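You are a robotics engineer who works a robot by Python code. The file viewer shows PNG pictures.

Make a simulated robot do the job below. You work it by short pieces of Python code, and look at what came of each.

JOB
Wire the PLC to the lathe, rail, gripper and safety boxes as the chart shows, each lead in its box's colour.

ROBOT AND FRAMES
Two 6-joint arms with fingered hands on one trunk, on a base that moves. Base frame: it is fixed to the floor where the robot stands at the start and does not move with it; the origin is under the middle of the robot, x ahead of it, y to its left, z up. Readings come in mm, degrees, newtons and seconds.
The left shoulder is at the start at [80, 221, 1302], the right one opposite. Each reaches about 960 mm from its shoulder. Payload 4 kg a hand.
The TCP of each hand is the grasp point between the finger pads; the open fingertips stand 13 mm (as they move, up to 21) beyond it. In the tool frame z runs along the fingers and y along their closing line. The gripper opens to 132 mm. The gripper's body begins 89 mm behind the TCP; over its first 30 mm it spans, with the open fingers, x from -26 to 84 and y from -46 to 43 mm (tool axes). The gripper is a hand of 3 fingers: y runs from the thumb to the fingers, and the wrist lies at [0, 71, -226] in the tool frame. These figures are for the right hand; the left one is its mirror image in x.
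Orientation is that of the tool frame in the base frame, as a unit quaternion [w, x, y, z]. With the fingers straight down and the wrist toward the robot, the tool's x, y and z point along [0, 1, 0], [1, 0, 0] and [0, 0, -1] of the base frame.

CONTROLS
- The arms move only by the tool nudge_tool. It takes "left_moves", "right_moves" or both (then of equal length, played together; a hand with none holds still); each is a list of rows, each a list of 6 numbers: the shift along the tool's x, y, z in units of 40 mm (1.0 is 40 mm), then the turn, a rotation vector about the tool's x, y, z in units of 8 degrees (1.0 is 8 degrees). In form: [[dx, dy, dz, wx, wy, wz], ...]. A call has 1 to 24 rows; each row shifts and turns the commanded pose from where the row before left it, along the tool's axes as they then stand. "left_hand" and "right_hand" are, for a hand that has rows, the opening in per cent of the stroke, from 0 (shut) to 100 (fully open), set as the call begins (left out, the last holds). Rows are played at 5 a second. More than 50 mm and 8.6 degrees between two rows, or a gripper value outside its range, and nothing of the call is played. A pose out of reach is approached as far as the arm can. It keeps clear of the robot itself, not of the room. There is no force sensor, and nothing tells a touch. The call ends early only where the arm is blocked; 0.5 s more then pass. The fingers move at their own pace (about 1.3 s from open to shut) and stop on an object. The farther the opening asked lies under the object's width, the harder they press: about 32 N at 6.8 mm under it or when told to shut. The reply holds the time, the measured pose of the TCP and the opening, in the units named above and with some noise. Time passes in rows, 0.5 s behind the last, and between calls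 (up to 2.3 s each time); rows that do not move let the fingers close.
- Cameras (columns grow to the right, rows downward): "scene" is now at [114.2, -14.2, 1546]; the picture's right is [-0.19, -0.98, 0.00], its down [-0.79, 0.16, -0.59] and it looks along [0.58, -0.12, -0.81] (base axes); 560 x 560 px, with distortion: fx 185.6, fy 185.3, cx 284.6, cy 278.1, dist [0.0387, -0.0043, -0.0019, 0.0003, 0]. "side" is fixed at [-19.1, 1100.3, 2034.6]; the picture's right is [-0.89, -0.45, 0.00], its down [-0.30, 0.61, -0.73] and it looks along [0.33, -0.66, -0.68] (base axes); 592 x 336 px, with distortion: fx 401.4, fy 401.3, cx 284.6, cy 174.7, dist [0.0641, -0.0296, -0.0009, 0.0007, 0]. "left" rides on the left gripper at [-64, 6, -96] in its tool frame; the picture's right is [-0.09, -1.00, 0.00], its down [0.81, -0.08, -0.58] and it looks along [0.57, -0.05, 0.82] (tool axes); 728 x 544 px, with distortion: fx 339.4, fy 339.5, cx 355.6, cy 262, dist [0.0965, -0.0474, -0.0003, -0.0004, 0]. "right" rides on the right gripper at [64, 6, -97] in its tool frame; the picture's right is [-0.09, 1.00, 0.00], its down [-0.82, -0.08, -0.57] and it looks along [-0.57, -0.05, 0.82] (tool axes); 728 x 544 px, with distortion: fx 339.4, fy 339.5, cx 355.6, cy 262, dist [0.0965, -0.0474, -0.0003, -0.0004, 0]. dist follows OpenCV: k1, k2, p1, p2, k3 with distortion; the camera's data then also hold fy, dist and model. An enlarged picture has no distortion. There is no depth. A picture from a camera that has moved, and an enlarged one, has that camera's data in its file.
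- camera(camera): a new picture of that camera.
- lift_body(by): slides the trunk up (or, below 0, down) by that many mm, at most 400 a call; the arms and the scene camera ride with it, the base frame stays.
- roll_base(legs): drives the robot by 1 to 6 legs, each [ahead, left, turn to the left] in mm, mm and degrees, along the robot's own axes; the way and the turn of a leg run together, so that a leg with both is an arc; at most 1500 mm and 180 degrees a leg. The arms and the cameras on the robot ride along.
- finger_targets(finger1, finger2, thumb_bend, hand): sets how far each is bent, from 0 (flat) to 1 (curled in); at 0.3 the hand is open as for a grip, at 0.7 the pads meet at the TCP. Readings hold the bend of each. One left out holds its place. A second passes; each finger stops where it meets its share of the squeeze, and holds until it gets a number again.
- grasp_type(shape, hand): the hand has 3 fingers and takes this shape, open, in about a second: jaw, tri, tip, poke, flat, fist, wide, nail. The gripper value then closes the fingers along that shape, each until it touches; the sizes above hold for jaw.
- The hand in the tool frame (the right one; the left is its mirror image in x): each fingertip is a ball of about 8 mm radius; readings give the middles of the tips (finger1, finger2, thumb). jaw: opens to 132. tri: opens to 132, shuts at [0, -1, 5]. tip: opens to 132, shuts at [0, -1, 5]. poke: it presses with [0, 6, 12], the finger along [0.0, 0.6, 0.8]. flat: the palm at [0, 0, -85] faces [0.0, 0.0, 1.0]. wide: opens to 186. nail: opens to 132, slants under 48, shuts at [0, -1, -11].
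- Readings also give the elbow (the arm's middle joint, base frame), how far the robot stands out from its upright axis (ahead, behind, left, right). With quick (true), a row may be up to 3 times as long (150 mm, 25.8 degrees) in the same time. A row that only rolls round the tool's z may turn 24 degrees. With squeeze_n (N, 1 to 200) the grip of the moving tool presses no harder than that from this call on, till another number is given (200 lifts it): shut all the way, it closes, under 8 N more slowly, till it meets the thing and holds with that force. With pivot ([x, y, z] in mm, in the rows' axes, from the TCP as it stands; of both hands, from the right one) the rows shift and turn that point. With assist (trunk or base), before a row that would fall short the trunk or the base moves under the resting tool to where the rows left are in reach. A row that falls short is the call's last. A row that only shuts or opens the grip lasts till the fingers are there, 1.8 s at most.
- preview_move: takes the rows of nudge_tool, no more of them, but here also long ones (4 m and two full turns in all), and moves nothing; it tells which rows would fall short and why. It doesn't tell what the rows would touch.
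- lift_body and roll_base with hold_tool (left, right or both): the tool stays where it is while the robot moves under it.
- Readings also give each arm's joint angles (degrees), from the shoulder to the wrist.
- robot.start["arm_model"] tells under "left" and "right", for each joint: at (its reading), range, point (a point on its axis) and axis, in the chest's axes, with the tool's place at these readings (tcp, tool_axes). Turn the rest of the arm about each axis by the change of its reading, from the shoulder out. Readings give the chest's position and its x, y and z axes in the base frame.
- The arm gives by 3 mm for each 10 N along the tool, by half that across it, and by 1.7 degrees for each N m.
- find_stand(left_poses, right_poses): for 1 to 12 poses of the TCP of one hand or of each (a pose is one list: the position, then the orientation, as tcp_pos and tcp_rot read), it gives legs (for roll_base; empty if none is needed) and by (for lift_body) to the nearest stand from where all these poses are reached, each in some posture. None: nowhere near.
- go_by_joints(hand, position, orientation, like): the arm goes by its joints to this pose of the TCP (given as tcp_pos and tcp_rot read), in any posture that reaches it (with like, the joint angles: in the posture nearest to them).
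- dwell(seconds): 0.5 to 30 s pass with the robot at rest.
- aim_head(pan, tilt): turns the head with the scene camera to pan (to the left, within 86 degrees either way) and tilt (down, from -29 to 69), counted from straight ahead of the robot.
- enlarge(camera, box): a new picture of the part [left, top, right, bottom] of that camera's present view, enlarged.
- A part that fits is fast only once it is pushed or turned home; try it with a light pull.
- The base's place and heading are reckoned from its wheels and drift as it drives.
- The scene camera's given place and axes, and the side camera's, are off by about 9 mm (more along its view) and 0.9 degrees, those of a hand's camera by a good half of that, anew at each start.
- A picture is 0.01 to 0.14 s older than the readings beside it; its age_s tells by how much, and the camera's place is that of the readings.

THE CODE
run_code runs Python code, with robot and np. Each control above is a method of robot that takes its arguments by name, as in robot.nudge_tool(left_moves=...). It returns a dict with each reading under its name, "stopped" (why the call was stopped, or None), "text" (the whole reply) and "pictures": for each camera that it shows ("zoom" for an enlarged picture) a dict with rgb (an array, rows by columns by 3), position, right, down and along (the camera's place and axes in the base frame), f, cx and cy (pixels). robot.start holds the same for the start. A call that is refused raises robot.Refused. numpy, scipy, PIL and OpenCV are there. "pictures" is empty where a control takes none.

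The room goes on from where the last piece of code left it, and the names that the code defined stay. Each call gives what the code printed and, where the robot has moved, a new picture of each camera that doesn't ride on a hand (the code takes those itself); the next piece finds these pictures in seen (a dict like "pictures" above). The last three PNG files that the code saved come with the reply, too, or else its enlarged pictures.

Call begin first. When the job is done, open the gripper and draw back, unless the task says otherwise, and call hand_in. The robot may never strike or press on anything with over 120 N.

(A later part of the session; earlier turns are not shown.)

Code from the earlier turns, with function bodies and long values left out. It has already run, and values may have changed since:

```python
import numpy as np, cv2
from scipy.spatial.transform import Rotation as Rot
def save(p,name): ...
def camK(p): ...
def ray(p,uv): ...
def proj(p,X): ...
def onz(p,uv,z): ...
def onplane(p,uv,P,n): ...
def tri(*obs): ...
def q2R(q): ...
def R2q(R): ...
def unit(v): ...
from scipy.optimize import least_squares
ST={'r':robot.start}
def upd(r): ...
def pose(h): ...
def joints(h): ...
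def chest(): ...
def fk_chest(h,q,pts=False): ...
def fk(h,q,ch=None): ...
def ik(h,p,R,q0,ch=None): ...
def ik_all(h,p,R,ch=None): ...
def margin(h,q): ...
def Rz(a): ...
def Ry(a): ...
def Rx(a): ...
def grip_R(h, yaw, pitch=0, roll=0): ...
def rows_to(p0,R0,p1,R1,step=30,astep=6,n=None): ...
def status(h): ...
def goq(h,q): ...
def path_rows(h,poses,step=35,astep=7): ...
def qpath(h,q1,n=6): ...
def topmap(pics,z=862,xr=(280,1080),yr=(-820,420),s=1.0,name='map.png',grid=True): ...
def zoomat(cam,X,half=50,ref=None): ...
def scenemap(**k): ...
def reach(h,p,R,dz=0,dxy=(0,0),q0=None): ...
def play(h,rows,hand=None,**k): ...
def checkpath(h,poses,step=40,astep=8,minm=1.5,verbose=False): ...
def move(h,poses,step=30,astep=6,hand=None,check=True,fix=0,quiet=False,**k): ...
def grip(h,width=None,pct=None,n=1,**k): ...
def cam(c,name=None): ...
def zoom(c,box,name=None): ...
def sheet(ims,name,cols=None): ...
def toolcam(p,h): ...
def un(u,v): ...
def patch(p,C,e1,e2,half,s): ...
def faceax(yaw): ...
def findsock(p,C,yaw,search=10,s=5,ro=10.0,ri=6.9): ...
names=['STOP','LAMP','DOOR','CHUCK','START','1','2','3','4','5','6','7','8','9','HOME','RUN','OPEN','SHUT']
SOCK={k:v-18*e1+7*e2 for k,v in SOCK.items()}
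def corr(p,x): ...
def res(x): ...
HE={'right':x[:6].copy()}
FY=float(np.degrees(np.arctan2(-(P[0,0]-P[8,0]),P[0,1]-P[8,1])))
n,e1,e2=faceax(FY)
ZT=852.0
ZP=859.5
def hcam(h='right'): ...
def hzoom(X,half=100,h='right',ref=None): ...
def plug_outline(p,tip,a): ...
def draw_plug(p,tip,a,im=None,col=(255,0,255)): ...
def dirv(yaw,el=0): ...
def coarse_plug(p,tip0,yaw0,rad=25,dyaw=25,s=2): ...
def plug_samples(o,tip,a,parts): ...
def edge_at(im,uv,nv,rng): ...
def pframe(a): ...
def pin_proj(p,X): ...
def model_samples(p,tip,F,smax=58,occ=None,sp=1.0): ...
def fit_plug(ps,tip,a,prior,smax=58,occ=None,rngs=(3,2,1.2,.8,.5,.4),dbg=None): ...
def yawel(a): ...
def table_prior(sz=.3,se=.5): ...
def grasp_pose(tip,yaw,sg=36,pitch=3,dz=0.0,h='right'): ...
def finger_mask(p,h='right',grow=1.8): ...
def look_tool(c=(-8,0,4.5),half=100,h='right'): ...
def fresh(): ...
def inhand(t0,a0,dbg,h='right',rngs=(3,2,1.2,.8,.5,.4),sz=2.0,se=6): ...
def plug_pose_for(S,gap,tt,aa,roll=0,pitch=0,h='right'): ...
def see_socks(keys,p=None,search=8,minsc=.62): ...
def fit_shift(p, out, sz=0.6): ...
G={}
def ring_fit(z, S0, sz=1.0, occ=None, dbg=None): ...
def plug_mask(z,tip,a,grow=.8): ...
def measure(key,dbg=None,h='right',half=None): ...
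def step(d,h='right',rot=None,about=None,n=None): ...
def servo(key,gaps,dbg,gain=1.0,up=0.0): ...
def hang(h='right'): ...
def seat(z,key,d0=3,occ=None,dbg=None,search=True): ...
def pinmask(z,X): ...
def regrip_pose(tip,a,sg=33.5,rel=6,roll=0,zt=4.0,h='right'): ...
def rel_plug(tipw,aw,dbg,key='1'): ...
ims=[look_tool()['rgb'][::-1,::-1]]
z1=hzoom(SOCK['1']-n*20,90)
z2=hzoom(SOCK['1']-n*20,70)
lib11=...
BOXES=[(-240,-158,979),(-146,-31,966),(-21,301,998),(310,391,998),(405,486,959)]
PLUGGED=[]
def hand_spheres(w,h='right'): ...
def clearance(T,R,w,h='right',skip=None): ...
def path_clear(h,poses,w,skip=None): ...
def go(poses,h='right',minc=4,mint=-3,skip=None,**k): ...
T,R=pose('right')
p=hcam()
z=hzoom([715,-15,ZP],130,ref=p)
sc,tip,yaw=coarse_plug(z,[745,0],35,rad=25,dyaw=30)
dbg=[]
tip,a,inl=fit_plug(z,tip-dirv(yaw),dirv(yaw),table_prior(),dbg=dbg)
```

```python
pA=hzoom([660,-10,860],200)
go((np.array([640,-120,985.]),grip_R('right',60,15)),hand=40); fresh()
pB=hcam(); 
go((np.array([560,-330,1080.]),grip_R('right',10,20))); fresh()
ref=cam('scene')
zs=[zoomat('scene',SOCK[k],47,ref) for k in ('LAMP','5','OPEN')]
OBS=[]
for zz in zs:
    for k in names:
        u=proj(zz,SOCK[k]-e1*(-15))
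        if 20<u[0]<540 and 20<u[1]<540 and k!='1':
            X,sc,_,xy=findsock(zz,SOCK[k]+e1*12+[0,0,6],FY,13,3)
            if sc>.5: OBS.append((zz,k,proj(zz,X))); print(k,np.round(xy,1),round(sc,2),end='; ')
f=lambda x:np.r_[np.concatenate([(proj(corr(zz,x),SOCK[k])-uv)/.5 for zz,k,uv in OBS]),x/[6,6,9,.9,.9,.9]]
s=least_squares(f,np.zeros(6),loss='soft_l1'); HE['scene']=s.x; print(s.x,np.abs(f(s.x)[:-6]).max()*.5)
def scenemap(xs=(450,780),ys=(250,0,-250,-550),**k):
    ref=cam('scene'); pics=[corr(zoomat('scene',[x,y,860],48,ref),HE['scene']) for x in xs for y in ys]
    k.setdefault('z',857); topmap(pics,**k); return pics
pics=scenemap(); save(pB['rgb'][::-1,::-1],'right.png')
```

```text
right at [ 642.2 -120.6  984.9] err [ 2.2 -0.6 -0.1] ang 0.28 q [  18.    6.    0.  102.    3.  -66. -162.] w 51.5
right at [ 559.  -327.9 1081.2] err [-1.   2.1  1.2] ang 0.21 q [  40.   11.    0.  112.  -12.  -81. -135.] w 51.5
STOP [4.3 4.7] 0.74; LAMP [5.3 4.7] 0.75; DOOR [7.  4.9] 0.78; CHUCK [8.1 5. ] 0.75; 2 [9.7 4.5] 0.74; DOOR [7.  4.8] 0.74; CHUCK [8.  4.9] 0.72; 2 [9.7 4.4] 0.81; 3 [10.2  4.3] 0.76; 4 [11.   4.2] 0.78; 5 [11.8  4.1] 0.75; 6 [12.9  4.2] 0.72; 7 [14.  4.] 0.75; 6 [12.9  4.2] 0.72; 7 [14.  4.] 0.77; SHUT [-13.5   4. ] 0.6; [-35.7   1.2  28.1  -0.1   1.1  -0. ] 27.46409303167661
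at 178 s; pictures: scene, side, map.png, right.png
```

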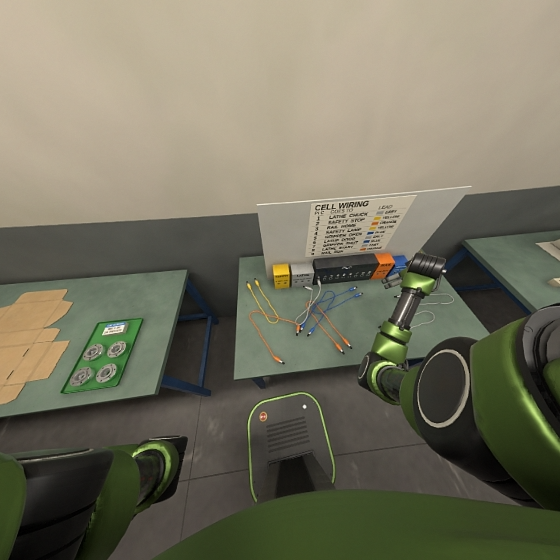

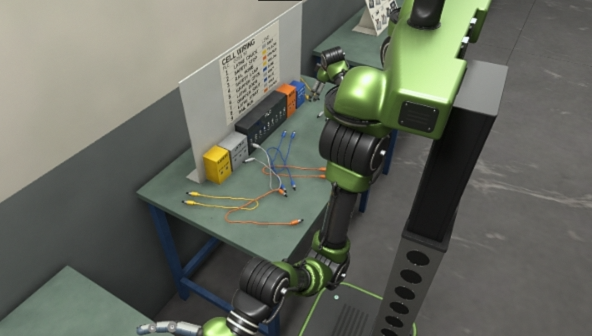

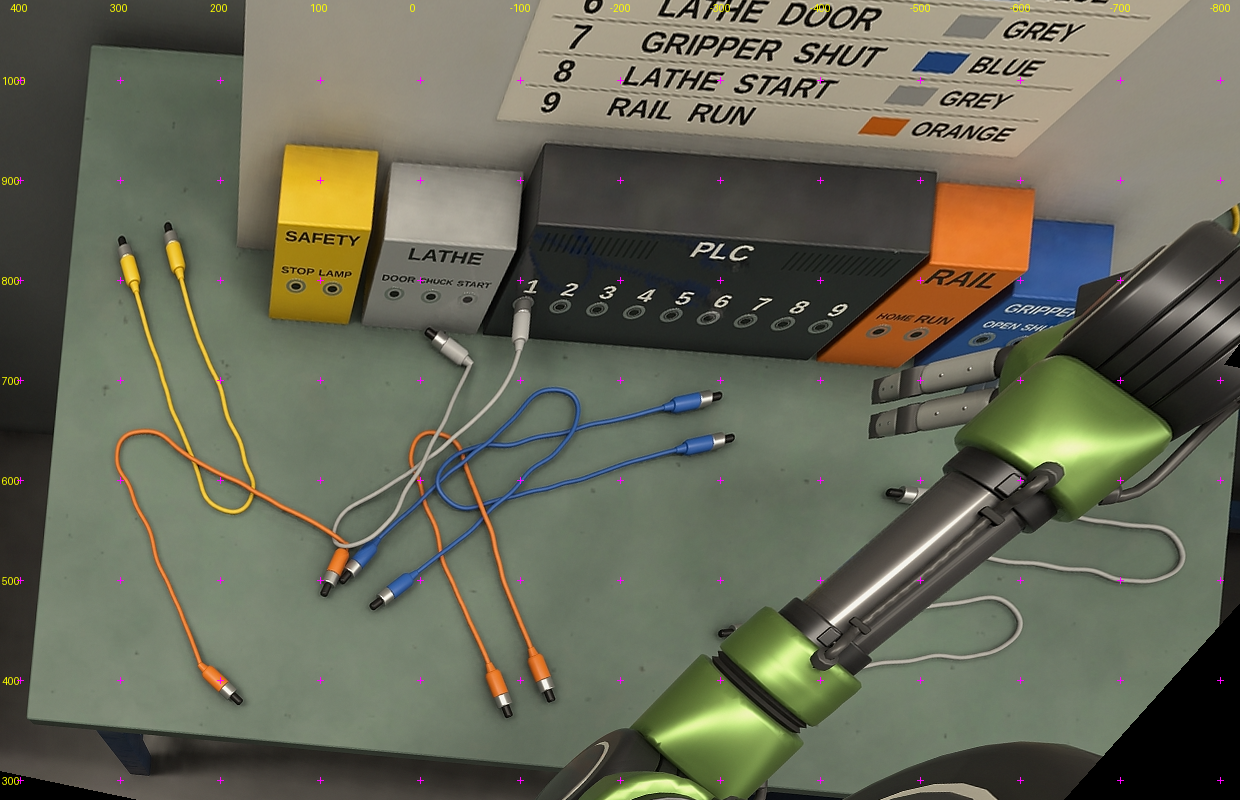

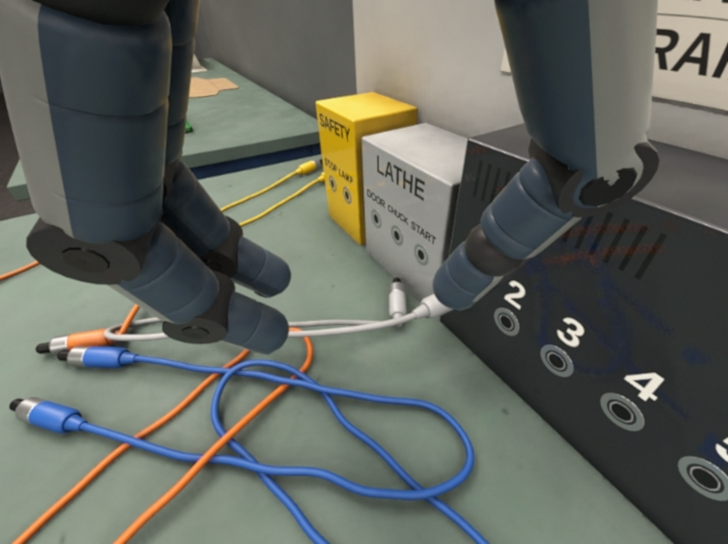

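```python
c1=[(420,301),(403,328),(385,358),(367,390),(345,425),(322,462)]
c2=np.array([(400,322),(370,323),(340,323),(310,323),(280,324),(200,322),(130,322)],float)
c2=np.concatenate([np.linspace(a_,b_,20) for a_,b_ in zip(c2[:-1],c2[1:])])
for uv in c1:
    b=min((tri((p,un(*uv)),(pB,un(*w))) for w in c2),key=lambda t:t[1][0]); print(b)
tipB,yawB=np.array([750.9,-5,ZP]),52.8
for dy in (0,10,20,30,40):
    for sg in (33,38,43):
        for pitch in (0,8):
            R=grip_R('right',yawB-dy,pitch); T=tipB-dirv(yawB)*sg+[0,0,5]
            print(dy,sg,pitch,round(clearance(T,R,30)['box'],1),end=' | ')
    print()
```

```text
(array([715.1, -50.4, 858.9]), [0.1, 0.1])
(array([692.8, -39.5, 862.5]), [0.2, 0.2])
(array([670. , -29.5, 868.4]), [0.2, 0.2])
(array([649.4, -21.2, 874.4]), [0.1, 0.1])
(array([631.4, -12.3, 877.6]), [0.2, 0.2])
(array([614.1,  -4.8, 883.7]), [0.4, 0.4])
0 33 0 -15.6 | 0 33 8 -14.5 | 0 38 0 -15.5 | 0 38 8 -13.6 | 0 43 0 -15.5 | 0 43 8 -17.1 | 
10 33 0 -15.5 | 10 33 8 -14.1 | 10 38 0 -15.5 | 10 38 8 -14.9 | 10 43 0 -16.6 | 10 43 8 -12.2 | 
20 33 0 -15.5 | 20 33 8 -11.1 | 20 38 0 -15.5 | 20 38 8 -8.4 | 20 43 0 -13.2 | 20 43 8 -5.7 | 
30 33 0 -15.5 | 30 33 8 -4.1 | 30 38 0 -12.5 | 30 38 8 -1.9 | 30 43 0 -9.2 | 30 43 8 0.6 | 
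40 33 0 -12.4 | 40 33 8 0.7 | 40 38 0 -8.6 | 40 38 8 2.8 | 40 43 0 -7.9 | 40 43 8 5.5 |
at 178 s; pictures: none, as the robot has not moved
```

```python
C=np.array([688,-37.3,863.7]); Rg=grip_R('right',-22,0); Pg=C-Rg@np.array([0,-.5,4.5])
print(ik('right',Pg,Rg,joints('right')),clearance(Pg,Rg,20))
go([(np.array([640,-60,1000.]),grip_R('right',0,5)),(Pg+[0,6,55],Rg)],hand=20/1.32)
go((Pg+[0,4,20],Rg),step=10); go((Pg,Rg),step=6); fresh()
save(look_tool(half=150)['rgb'][::-1,::-1],'dbg.png')
```

```text
(array([ -4. ,  34.4,   0. ,  41.8, -35.5, -95.3, -61.2]), 3.5592274899973486e-13) {'box': 28.683375369305878, 'board': 51.579064295342505, 'table': 3.6000000000000227, 'plug': 8.073549565566044}
right at [687.5 -32.5 922.7] err [-0.7 -1.7 -0.5] ang 0.10 q [  -4.   30.    0.   58.  -37. -105.  -68.] w 20.0
right at [688.5 -33.3 887.7] err [ 0.3 -0.5 -0.5] ang 0.27 q [  -4.   32.    0.   50.  -36. -100.  -64.] w 20.0
right at [687.1 -35.7 867.4] err [-1.1  1.1 -0.8] ang 0.24 q [ -4.  33.   0.  44. -36. -96. -62.] w 20.0
at 185 s; pictures: scene, side, dbg.png
```

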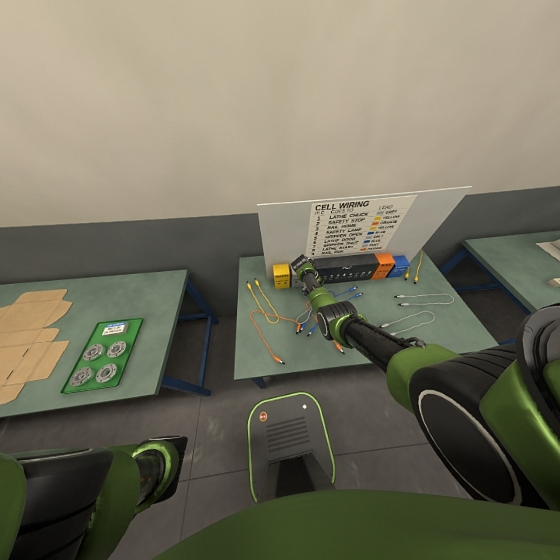

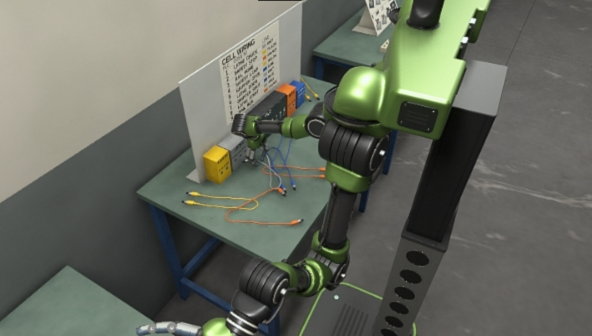

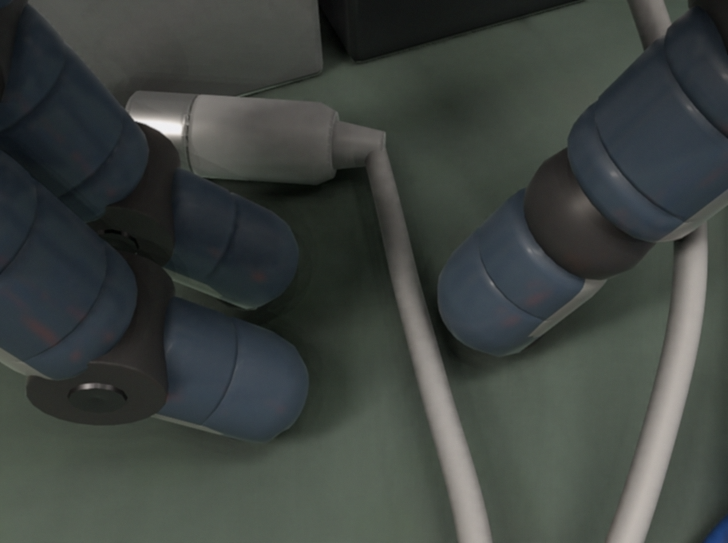

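```python
grip('right',pct=0,squeeze_n=10); ims=[look_tool(half=150)['rgb'][::-1,::-1]]
T,R=pose('right')
go([(T+[-25,14,2],R),(T+[-55,50,2],grip_R('right',-10,0))],step=10); fresh()
ims.append(cam('right')['rgb'][::-1,::-1]); sheet(ims,'dbg.png')
```

```text
right w 0.0 bend [0.7, 0.71, 0.7] tips [[11.4, 6.4, 7.1], [-12.1, 5.5, 6.9], [0.2, -7.7, 6.1]]
right at [632.9  14.3 870.5] err [ 0.8 -0.1  0.8] ang 0.50 q [ -11.   20.    0.   66.  -38. -100.  -71.] w 0.0
at 191 s; pictures: scene, side, dbg.png
```

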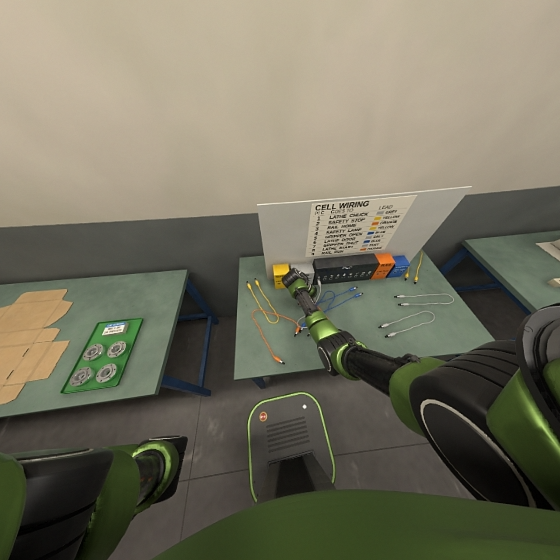

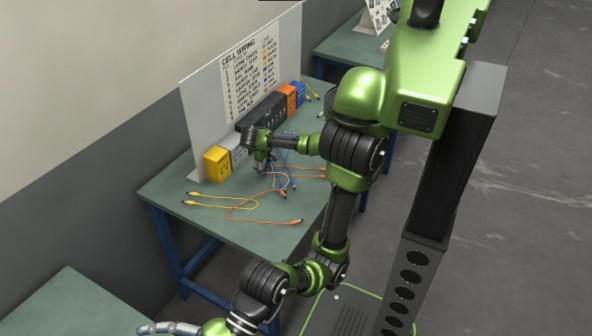

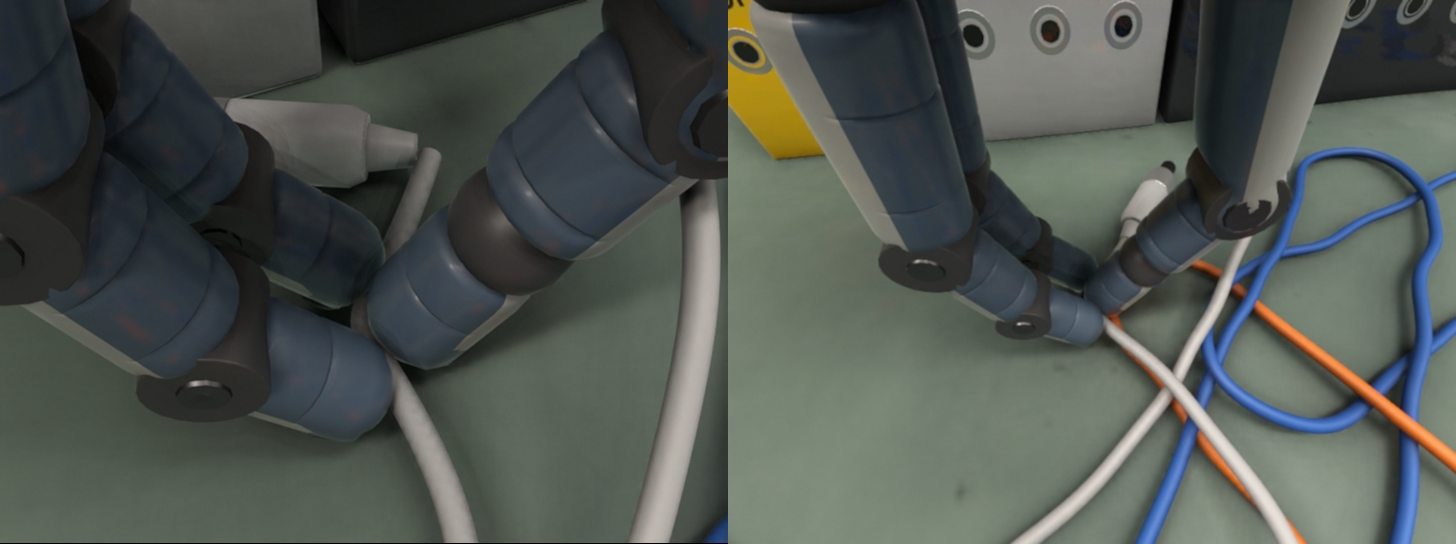

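```python
go([(np.array([645,75,871.]),grip_R('right',0,0)),(np.array([595,75,871.]),grip_R('right',0,0))],step=12)
grip('right',30)
go((np.array([610,60,940.]),grip_R('right',3,3)),hand=70); fresh()
p=hcam(); save(p['rgb'][::-1,::-1],'right.png'); topmap([p],z=ZP,xr=(520,780),yr=(-120,220),s=2.5)
```

```text
right at [595.6  73.6 869.2] err [ 0.6 -1.4 -1.8] ang 0.11 q [ -19.   14.    0.   74.  -38. -100.  -74.] w 0.0
right w 31.6 bend [0.61, 0.61, 0.6] tips [[11.5, 23.8, 4.8], [-12.6, 23.1, 5.3], [-0.2, -23.7, 3.9]]
right at [610.8  59.1 941. ] err [ 0.8 -0.9  1. ] ang 0.08 q [ -17.   13.    0.   88.  -41. -105.  -84.] w 92.0
at 197 s; pictures: scene, side, right.png, map.png
```

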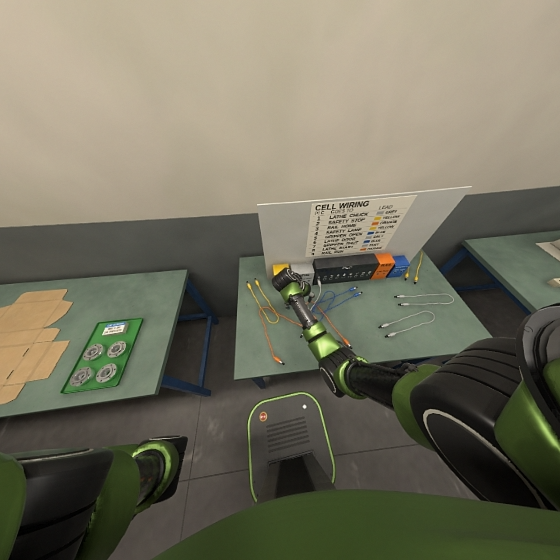

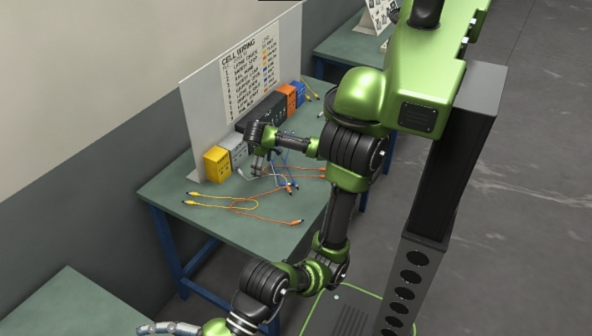

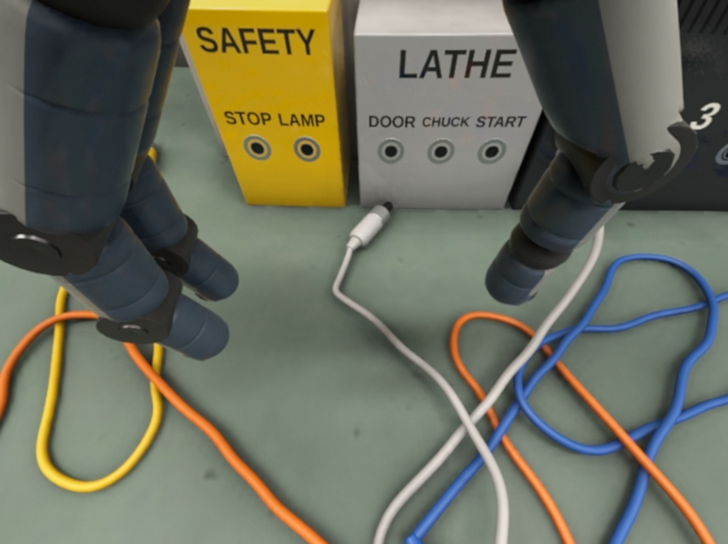

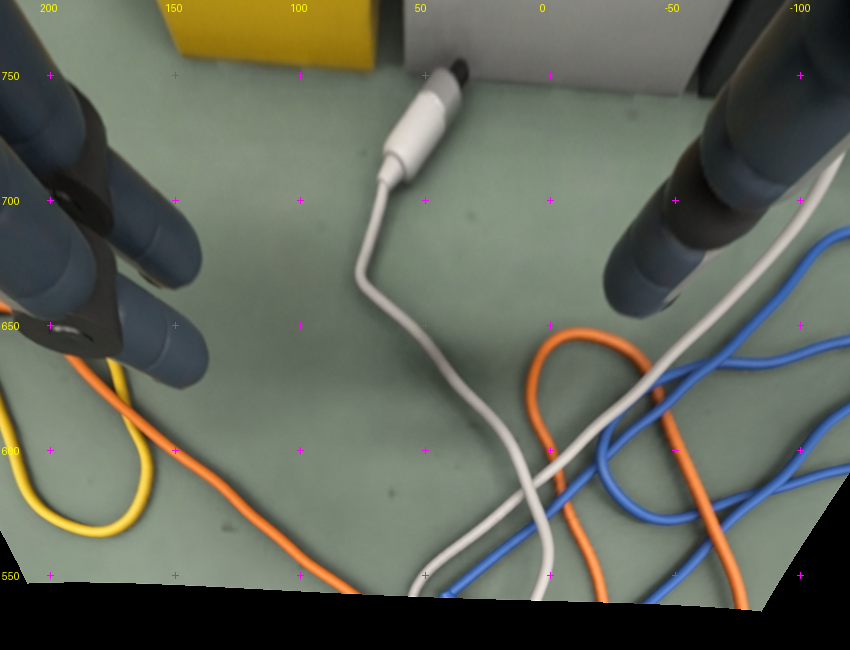

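```python
z=hzoom([730,50,ZP],100,ref=p); sc,tip,yaw=coarse_plug(z,[755,34],-32,rad=10,dyaw=15); dbg=[]
tip,a,inl=fit_plug(z,tip-dirv(yaw),dirv(yaw),table_prior(),dbg=dbg); yaw=yawel(a)[0]; print(sc,tip,yawel(a),inl,'gap',(SOCK['1']-tip)@n); sheet(dbg,'dbg.png')
for dy in (0,10,15,20,25):
    for pitch in (0,3,5):
        R=grip_R('right',yaw+dy,pitch); T=tip-dirv(yaw)*33+[0,0,5]
        print(dy,pitch,round(clearance(T,R,26)['box'],1),ik('right',T,R,joints('right'))[0][3].round(),end=' | ')
    print()
```

```text
1.884201169013977 [753.7  34.9 859.5] (-34.25933917187649, -0.12693541188689275) 0.9224806201550387 gap 5.231743906592472
0 0 -10.5 12.0 | 0 3 -8.4 12.0 | 0 5 -7.0 12.0 | 
10 0 -4.4 12.0 | 10 3 -2.1 12.0 | 10 5 -0.6 12.0 | 
15 0 -1.4 12.0 | 15 3 1.3 12.0 | 15 5 2.9 12.0 | 
20 0 0.9 12.0 | 20 3 4.9 12.0 | 20 5 6.5 17.0 | 
25 0 3.3 12.0 | 25 3 8.6 15.0 | 25 5 10.2 27.0 |
at 197 s; pictures: dbg.png
```

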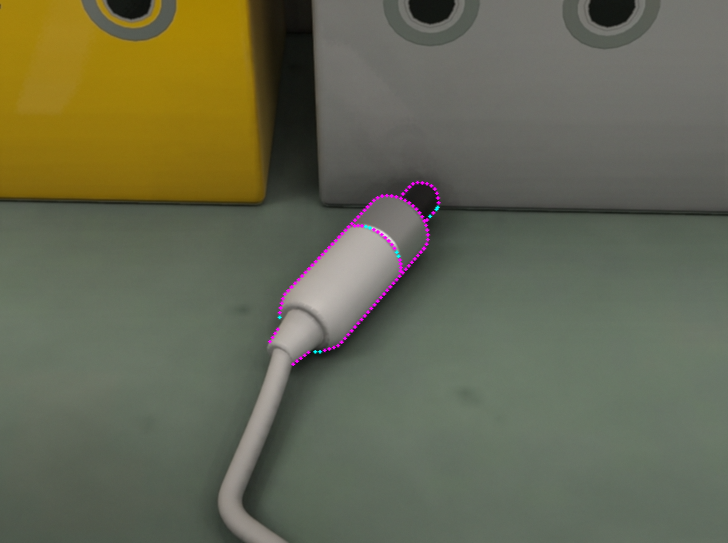

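```python
lib12=r'''
def lift_to(zc):
    d=zc-chest()[0][2]
    if abs(d)>4: upd(robot.lift_body(by=float(d)))
def lift_hold(zc):
    d=zc-chest()[0][2]
    if abs(d)>4:
        r=upd(robot.lift_body(by=float(d),hold_tool='right'))
        if r.get('stopped'): print('STOPPED',r['stopped'])
def straddle(tip,yaw,dyaw=0,sg=33,pitch=3,w=26,dbg=None,minc=2,hov=24):
    def gp(tip,yaw):
        R=grip_R('right',yaw+dyaw,pitch); C=np.array([tip[0],tip[1],0])-dirv(yaw)*sg
        T=C-R@np.array([0,-.5,4.5]); T[2]=864.4+12*np.sin(np.radians(abs(pitch))); return T,R
    T,R=gp(tip,yaw)
    go((T+[0,0,hov],R),hand=w/1.32,step=20,minc=minc,quiet=True); fresh()
    z=hzoom(tip-dirv(yaw)*28,100); oc=finger_mask(z)
    sc,t1,y1=coarse_plug(z,tip,yaw,rad=6,dyaw=7.5)
    res=[fit_plug(z,t0,dirv(y0),table_prior(.7,1),occ=oc) for t0,y0 in ((np.array([tip[0],tip[1],ZP]),yaw),(t1-dirv(y1),y1))]
    t2,a2,inl=max(res,key=lambda r:r[2]); print('hover fit',t2,np.round(yawel(a2),1),'inl %.2f'%inl)
    if inl<.7:
        if dbg is not None: dbg.append(draw_plug(z,t2,a2)[::-1,::-1])
        raise RuntimeError('poor fit')
    tip,yaw=t2,yawel(a2)[0]; T,R=gp(tip,yaw)
    go((T+[0,0,6],R),step=10,minc=minc,quiet=True); fresh()
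    Tc,Rc=pose('right'); z=look_tool(); t3,a3,inl=fit_plug(z,tip,dirv(yaw),table_prior(.7,1),occ=finger_mask(z))
    if inl>.7: tip,yaw=t3,yawel(a3)[0]; T,R=gp(tip,yaw)
    go((T+[0,0,-2.2],R),step=5,minc=minc-1,mint=-5,quiet=True); fresh()
    Tc,Rc=pose('right'); print('down at',Tc,end=' ')
    G['tt'],G['aa'],inl=inhand(Rc.T@(tip-Tc),Rc.T@dirv(yaw),dbg if dbg is not None else [],sz=3)
    return tip,yaw
def refit(dbg,yaws=(0,),pitches=(0,),dxs=(0,)):
    T,R=pose('right'); z=look_tool(); oc=finger_mask(z); tt,aa=G['tt'],G['aa']; c0=tt-aa*(tt[0]/aa[0]); s0=-tt[0]/-aa[0]; best=None
    def pr(t,a):
        t_=R.T@(t-T); a_=R.T@a; c=t_-a_*(t_[0]/a_[0])
        return np.array([(c[2]-5.3)/1.5,np.degrees(a_[2]-aa[2])/5])
    for yw in yaws:
      for pi in pitches:
        for dx in dxs:
            a0=unit([-1,np.tan(np.radians(yw)),aa[2]+np.radians(pi)]); t0=np.array([0,-.5,5.3])+a0*(abs(s0)+dx); d=[]
            t,a,inl=fit_plug(z,T+R@t0,R@a0,pr,occ=oc,dbg=d)
            if best is None or inl>best[2]: best=(t,a,inl,d[0])
            if inl>.93: break
        if best[2]>.93: break
      if best[2]>.93: break
    t,a,inl,im=best; dbg.append(im); tt,aa=R.T@(t-T),R.T@a; G.update(tt=tt,aa=aa); c=tt-aa*(tt[0]/aa[0])
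    print('in hand: tip',tt,'axis',c[1:],'yaw %.1f pitch %.1f'%(np.degrees(aa[1]),np.degrees(aa[2])),'inl %.2f'%inl,'w',ST['r']['right_grip_width'],ST['r']['right_fingertips'])
    return inl
'''
open('lib12.py','w').write(lib12); exec(lib12)
go((np.array([660,55,990.]),grip_R('right',5,3)),hand=28/1.32); lift_to(1430); status('right')
dbg=[]
tip,yaw=straddle(tip,yaw,dyaw=20,sg=32.5,pitch=3,w=30,dbg=dbg,minc=2)
sheet(dbg,'dbg.png')
```

```text
right at [656.8  57.6 990.4] err [-3.2  2.6  0.4] ang 0.17 q [ -16.   20.    0.   85.  -42. -106.  -90.] w 36.3
right p [658.8  57.9 919. ] q [ -15.6   20.1    0.    85.5  -41.6 -106.3  -90.3] w 27.3 stopped None t 199.7
hover fit [756.4  35.9 858.9] [-34.1  -0.9] inl 0.98
down at [727.9  54.4 864.8] in hand: tip [-29.8 -12.1   7.8] axis at x=0 [-1.1  5.6] yaw -19.9 pitch 3.9 inl 0.94
at 204 s; pictures: scene, side, dbg.png
```

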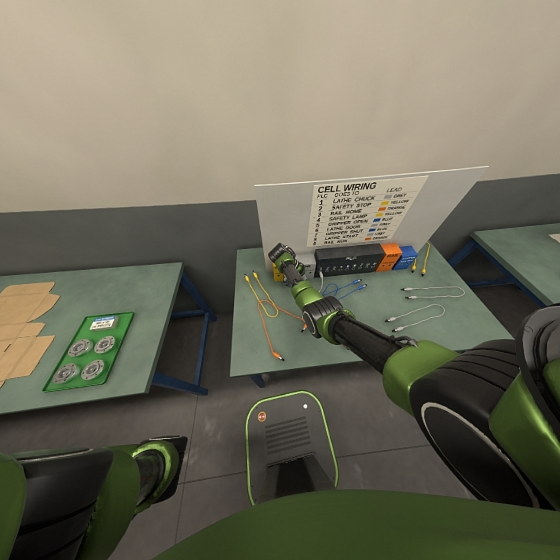

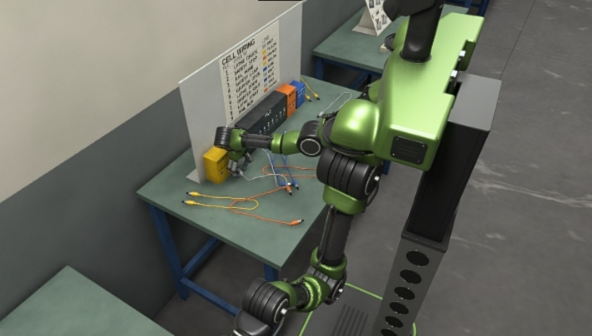

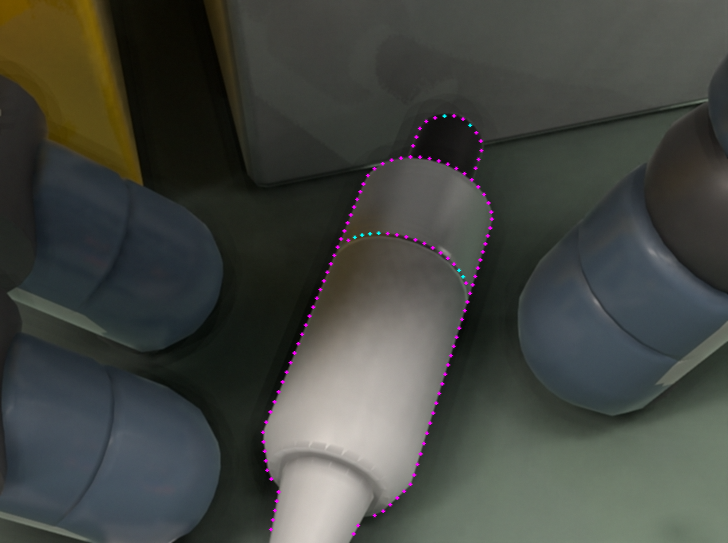

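```python
step(-n*2); grip('right',pct=0,squeeze_n=8); fresh()
dbg=[]; G['tt']=np.array([-31,-.5,7.3]); G['aa']=unit([-1,0,.06]); refit(dbg,(0,-5),(0,),(0,-3,3)); sheet(dbg,'dbg.png'); print(pose('right')[0])
```

```text
right w 11.9 bend [0.65, 0.68, 0.66] tips [[12.1, 15.9, 4.4], [-11.5, 12.6, 5.4], [-0.1, -15.8, 3.8]]
in hand: tip [-34.1  -9.1   7. ] axis [0.  4.8] yaw -14.8 pitch 3.6 inl 0.96 w 12.6 [[11.6, 15.2, 5.2], [-11.8, 10.8, 4.9], [0.0, -13.7, 3.1]]
[725.9  53.4 863.4]
at 206 s; pictures: scene, side, dbg.png
```

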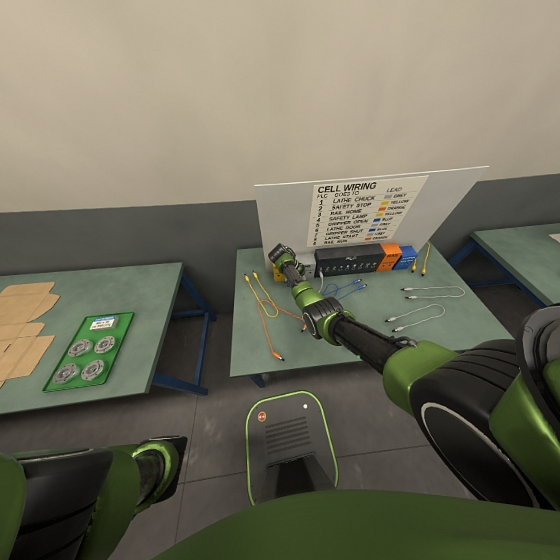

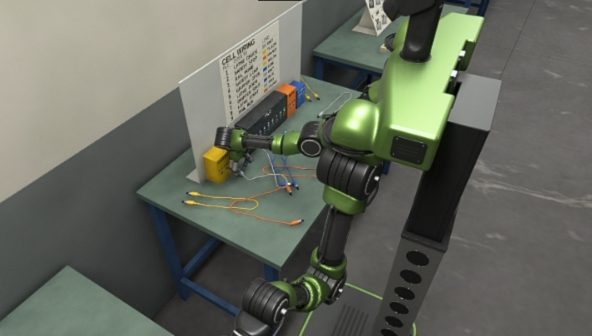

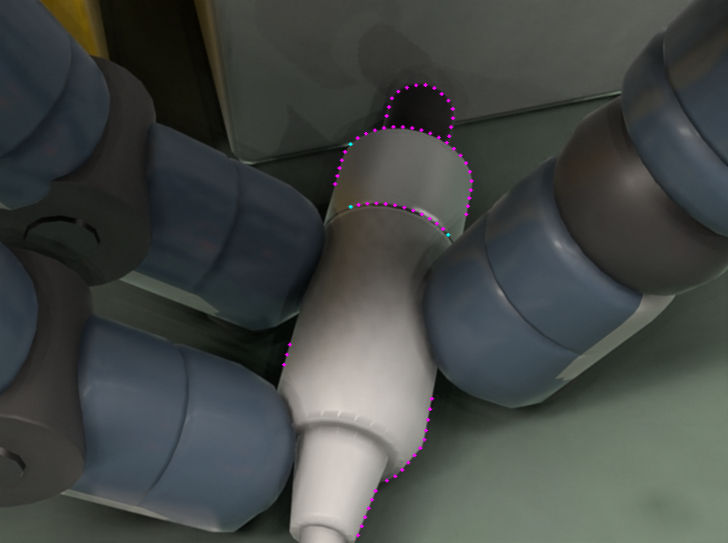

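```python
T,R=pose('right'); tip=T+R@G['tt']; a=R@G['aa']; dy=FY-yawel(a)[0]; print(dy)
R1=Rz(dy)@R; T1=tip+Rz(dy)@(T-tip)-n*3+[0,0,1.5]
print(clearance(T1,R1,24))
go((T1,R1),step=5,astep=4,minc=1,mint=-5)
grip('right',24); T,R=pose('right'); go((T+[-3,0,22],R),step=8,minc=0,mint=-5); fresh()
z=look_tool((-8,0,20),130); dbg=[]
sc,tip,yaw=coarse_plug(z,tip,FY,rad=15,dyaw=25); tip,a,inl=fit_plug(z,tip-dirv(yaw),dirv(yaw),table_prior(),occ=finger_mask(z),dbg=dbg); yaw=yawel(a)[0]; print(sc,tip,yaw,inl); sheet(dbg,'dbg.png')
```

```text
24.409258697709937
{'box': 10.02447657409304, 'board': 77.68610803291807, 'table': -0.25503661821278456, 'plug': 61.56869949431124}
right at [715.5  39.3 865.1] err [-3.2  0.1  0.2] ang 0.30 q [-12.  28.   0.  65. -40. -91. -88.] w 12.6
right w 24.2 bend [0.63, 0.63, 0.63] tips [[12.3, 20.3, 4.8], [-12.2, 19.8, 5.0], [-0.2, -20.3, 4.0]]
right at [714.2  39.  885.3] err [ 1.4 -0.6 -1.9] ang 0.00 q [-12.  27.   0.  70. -40. -94. -91.] w 24.5
1.9090594053268433 [754.7  31.8 859.3] -11.642178079773721 0.9354838709677419
at 211 s; pictures: scene, side, dbg.png
```

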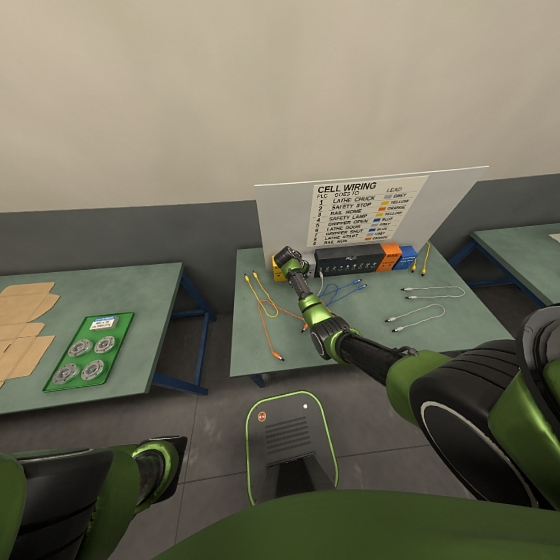

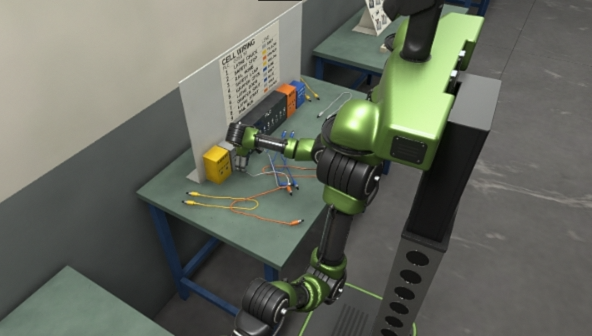

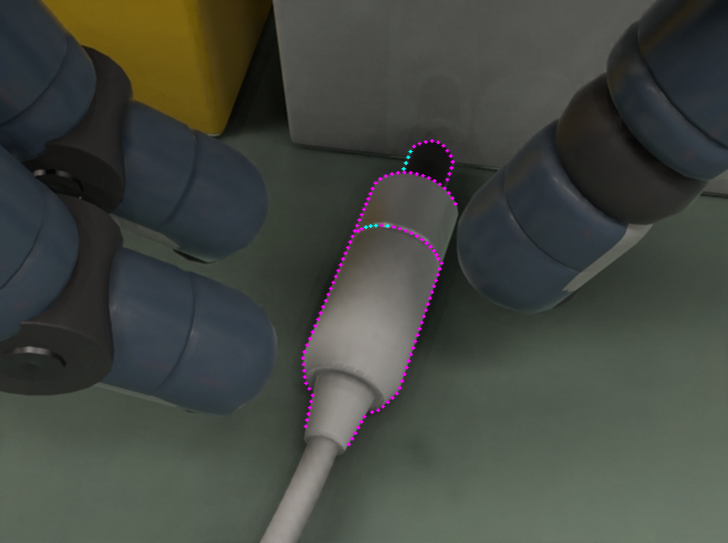

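```python
dbg=[]
tip,yaw=straddle(tip,yaw,sg=33.5,pitch=3,w=26,dbg=dbg,minc=2)
grip('right',pct=0,squeeze_n=10); fresh(); refit(dbg,(0,-4,4),(0,),(0,))
T,R=pose('right'); go([(T-n*6+[0,0,8],R),(T-n*20+[0,0,42],R)],step=8,mint=-5); fresh(); refit(dbg,(0,-4,4),(0,-3),(0,))
sheet(dbg,'dbg.png',2)
```

```text
hover fit [752.4  32.5 858.4] [-11.8  -1.3] inl 0.97
down at [720.6  39.1 865.6] in hand: tip [-33.2   1.    8.6] axis at x=0 [0.9 6.4] yaw 0.2 pitch 3.8 inl 0.96
right w 13.0 bend [0.67, 0.67, 0.66] tips [[11.8, 13.8, 4.2], [-12.1, 13.0, 4.3], [0.2, -12.6, 3.3]]
in hand: tip [-32.3  -1.1   7.7] axis [0.5 5.3] yaw -2.8 pitch 4.1 inl 0.96 w 12.5 [[12.1, 13.6, 5.1], [-12.1, 13.0, 4.3], [0.2, -12.6, 3.3]]
right at [701.5  41.7 904.2] err [-0.3  0.5 -2.1] ang 0.00 q [ -12.   30.    0.   68.  -40. -109.  -74.] w 12.3
in hand: tip [-32.8  -1.1   8. ] axis [0.4 6.4] yaw -2.8 pitch 2.7 inl 0.93 w 12.3 [[12.1, 13.6, 5.1], [-12.1, 13.0, 4.3], [0.2, -12.6, 3.3]]
at 220 s; pictures: scene, side, dbg.png
```

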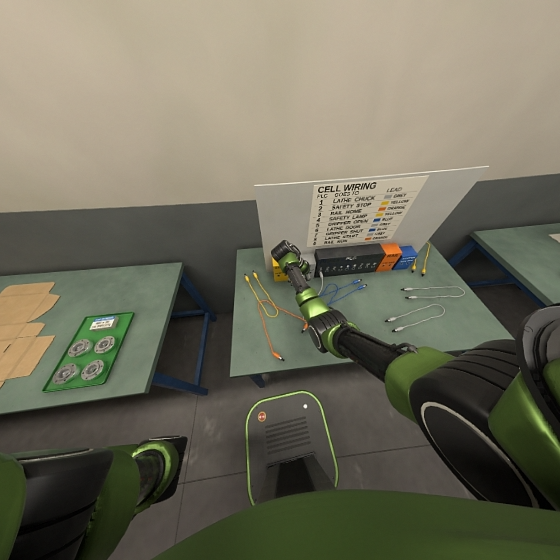

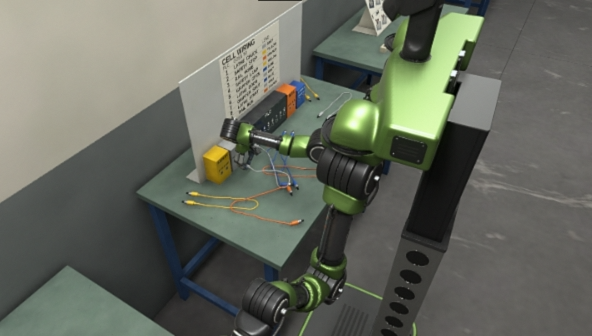

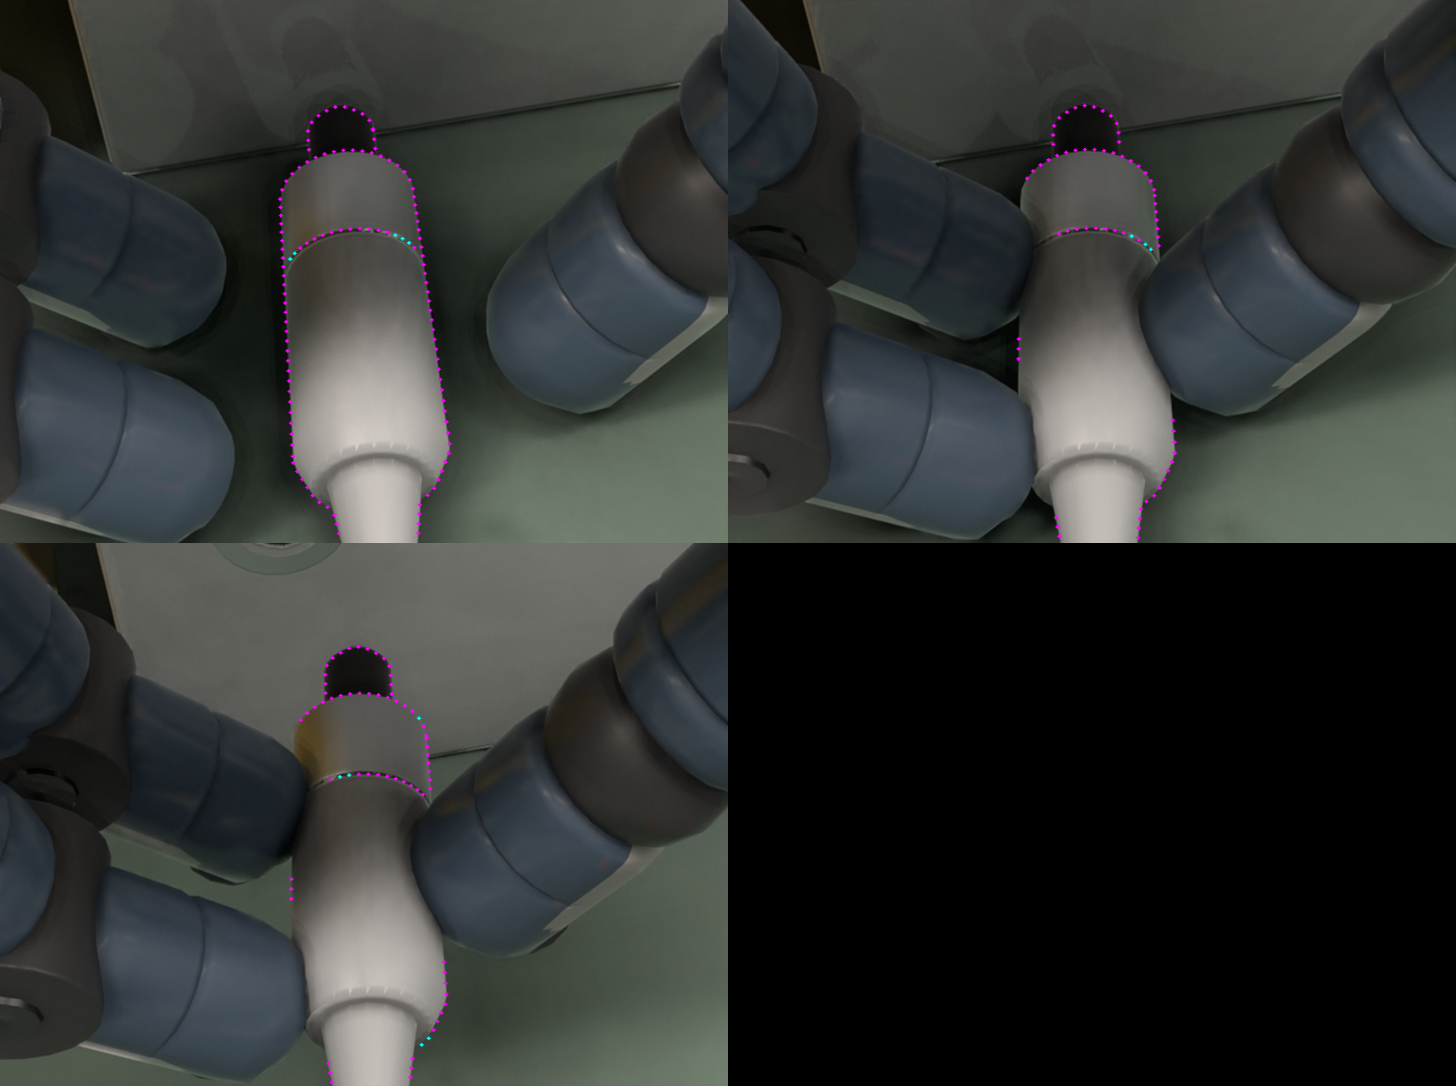

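```python
np.set_printoptions(precision=2)
print(toolcam(cam('right'),'right')['position'])
P_,R_=plug_pose_for(SOCK['CHUCK'],24,G['tt'],G['aa']); go((P_,R_),step=12,astep=4); fresh()
print(toolcam(cam('right'),'right')['position'],toolcam(zoom('right',[300,200,428,296]),'right')['position'])
np.set_printoptions(precision=1)
p,out=see_socks(['DOOR','CHUCK','START']); d=fit_shift(p,out); print(out.keys(),d)
for k in ('DOOR','CHUCK','START'): SOCK[k]=SOCK[k]+d
dbg=[]; e=servo('CHUCK',[12,6,2.5],dbg); sheet(dbg,'dbg.png',2); print(hang())
```

```text
[ 63.88   6.7  -96.77]
right at [696.9   6.  909.1] err [ 0.44 -0.26  0.35] ang 0.37 q [  -9.   26.    0.   75.  -41. -103.  -87.] w 11.5
[ 63.58   5.39 -96.53] [ 63.58   5.39 -96.53]
dict_keys(['START']) [ 2.2 -1.6  0. ]
CHUCK gap 27.7 right -0.5 up -1.7 | yaw -0.0 el 0.1 | tip [-33.5  -2.4   8.7] inl 0.87 ring 91 (0.38) S [758.2   0.8 900.8] w 11.5
CHUCK gap 26.0 right 0.5 up -9.6 | yaw -0.1 el -0.1 | tip [-33.3  -1.3   9. ] inl 0.87 ring 39 (0.07) S [771.2  -0.  889.7] w 11.5
CHUCK gap 2.1 right -2.6 up -0.9 | yaw -14.8 el -0.5 | tip [-36.5  -3.8   9.1] inl 0.39 ring 11 (0.07) S [771.2  -0.  889.7] w 0.1
CHUCK gap -12.4 right -0.1 up 9.8 | yaw -21.5 el 1.3 | tip [-36.6  -4.4   7.5] inl 0.31 ring 63 (0.10) S [756.2   1.7 901.2] w 0.1
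roll 0.2 pitch 2.9 yaw 2.5
at 227 s; pictures: scene, side, dbg.png
```

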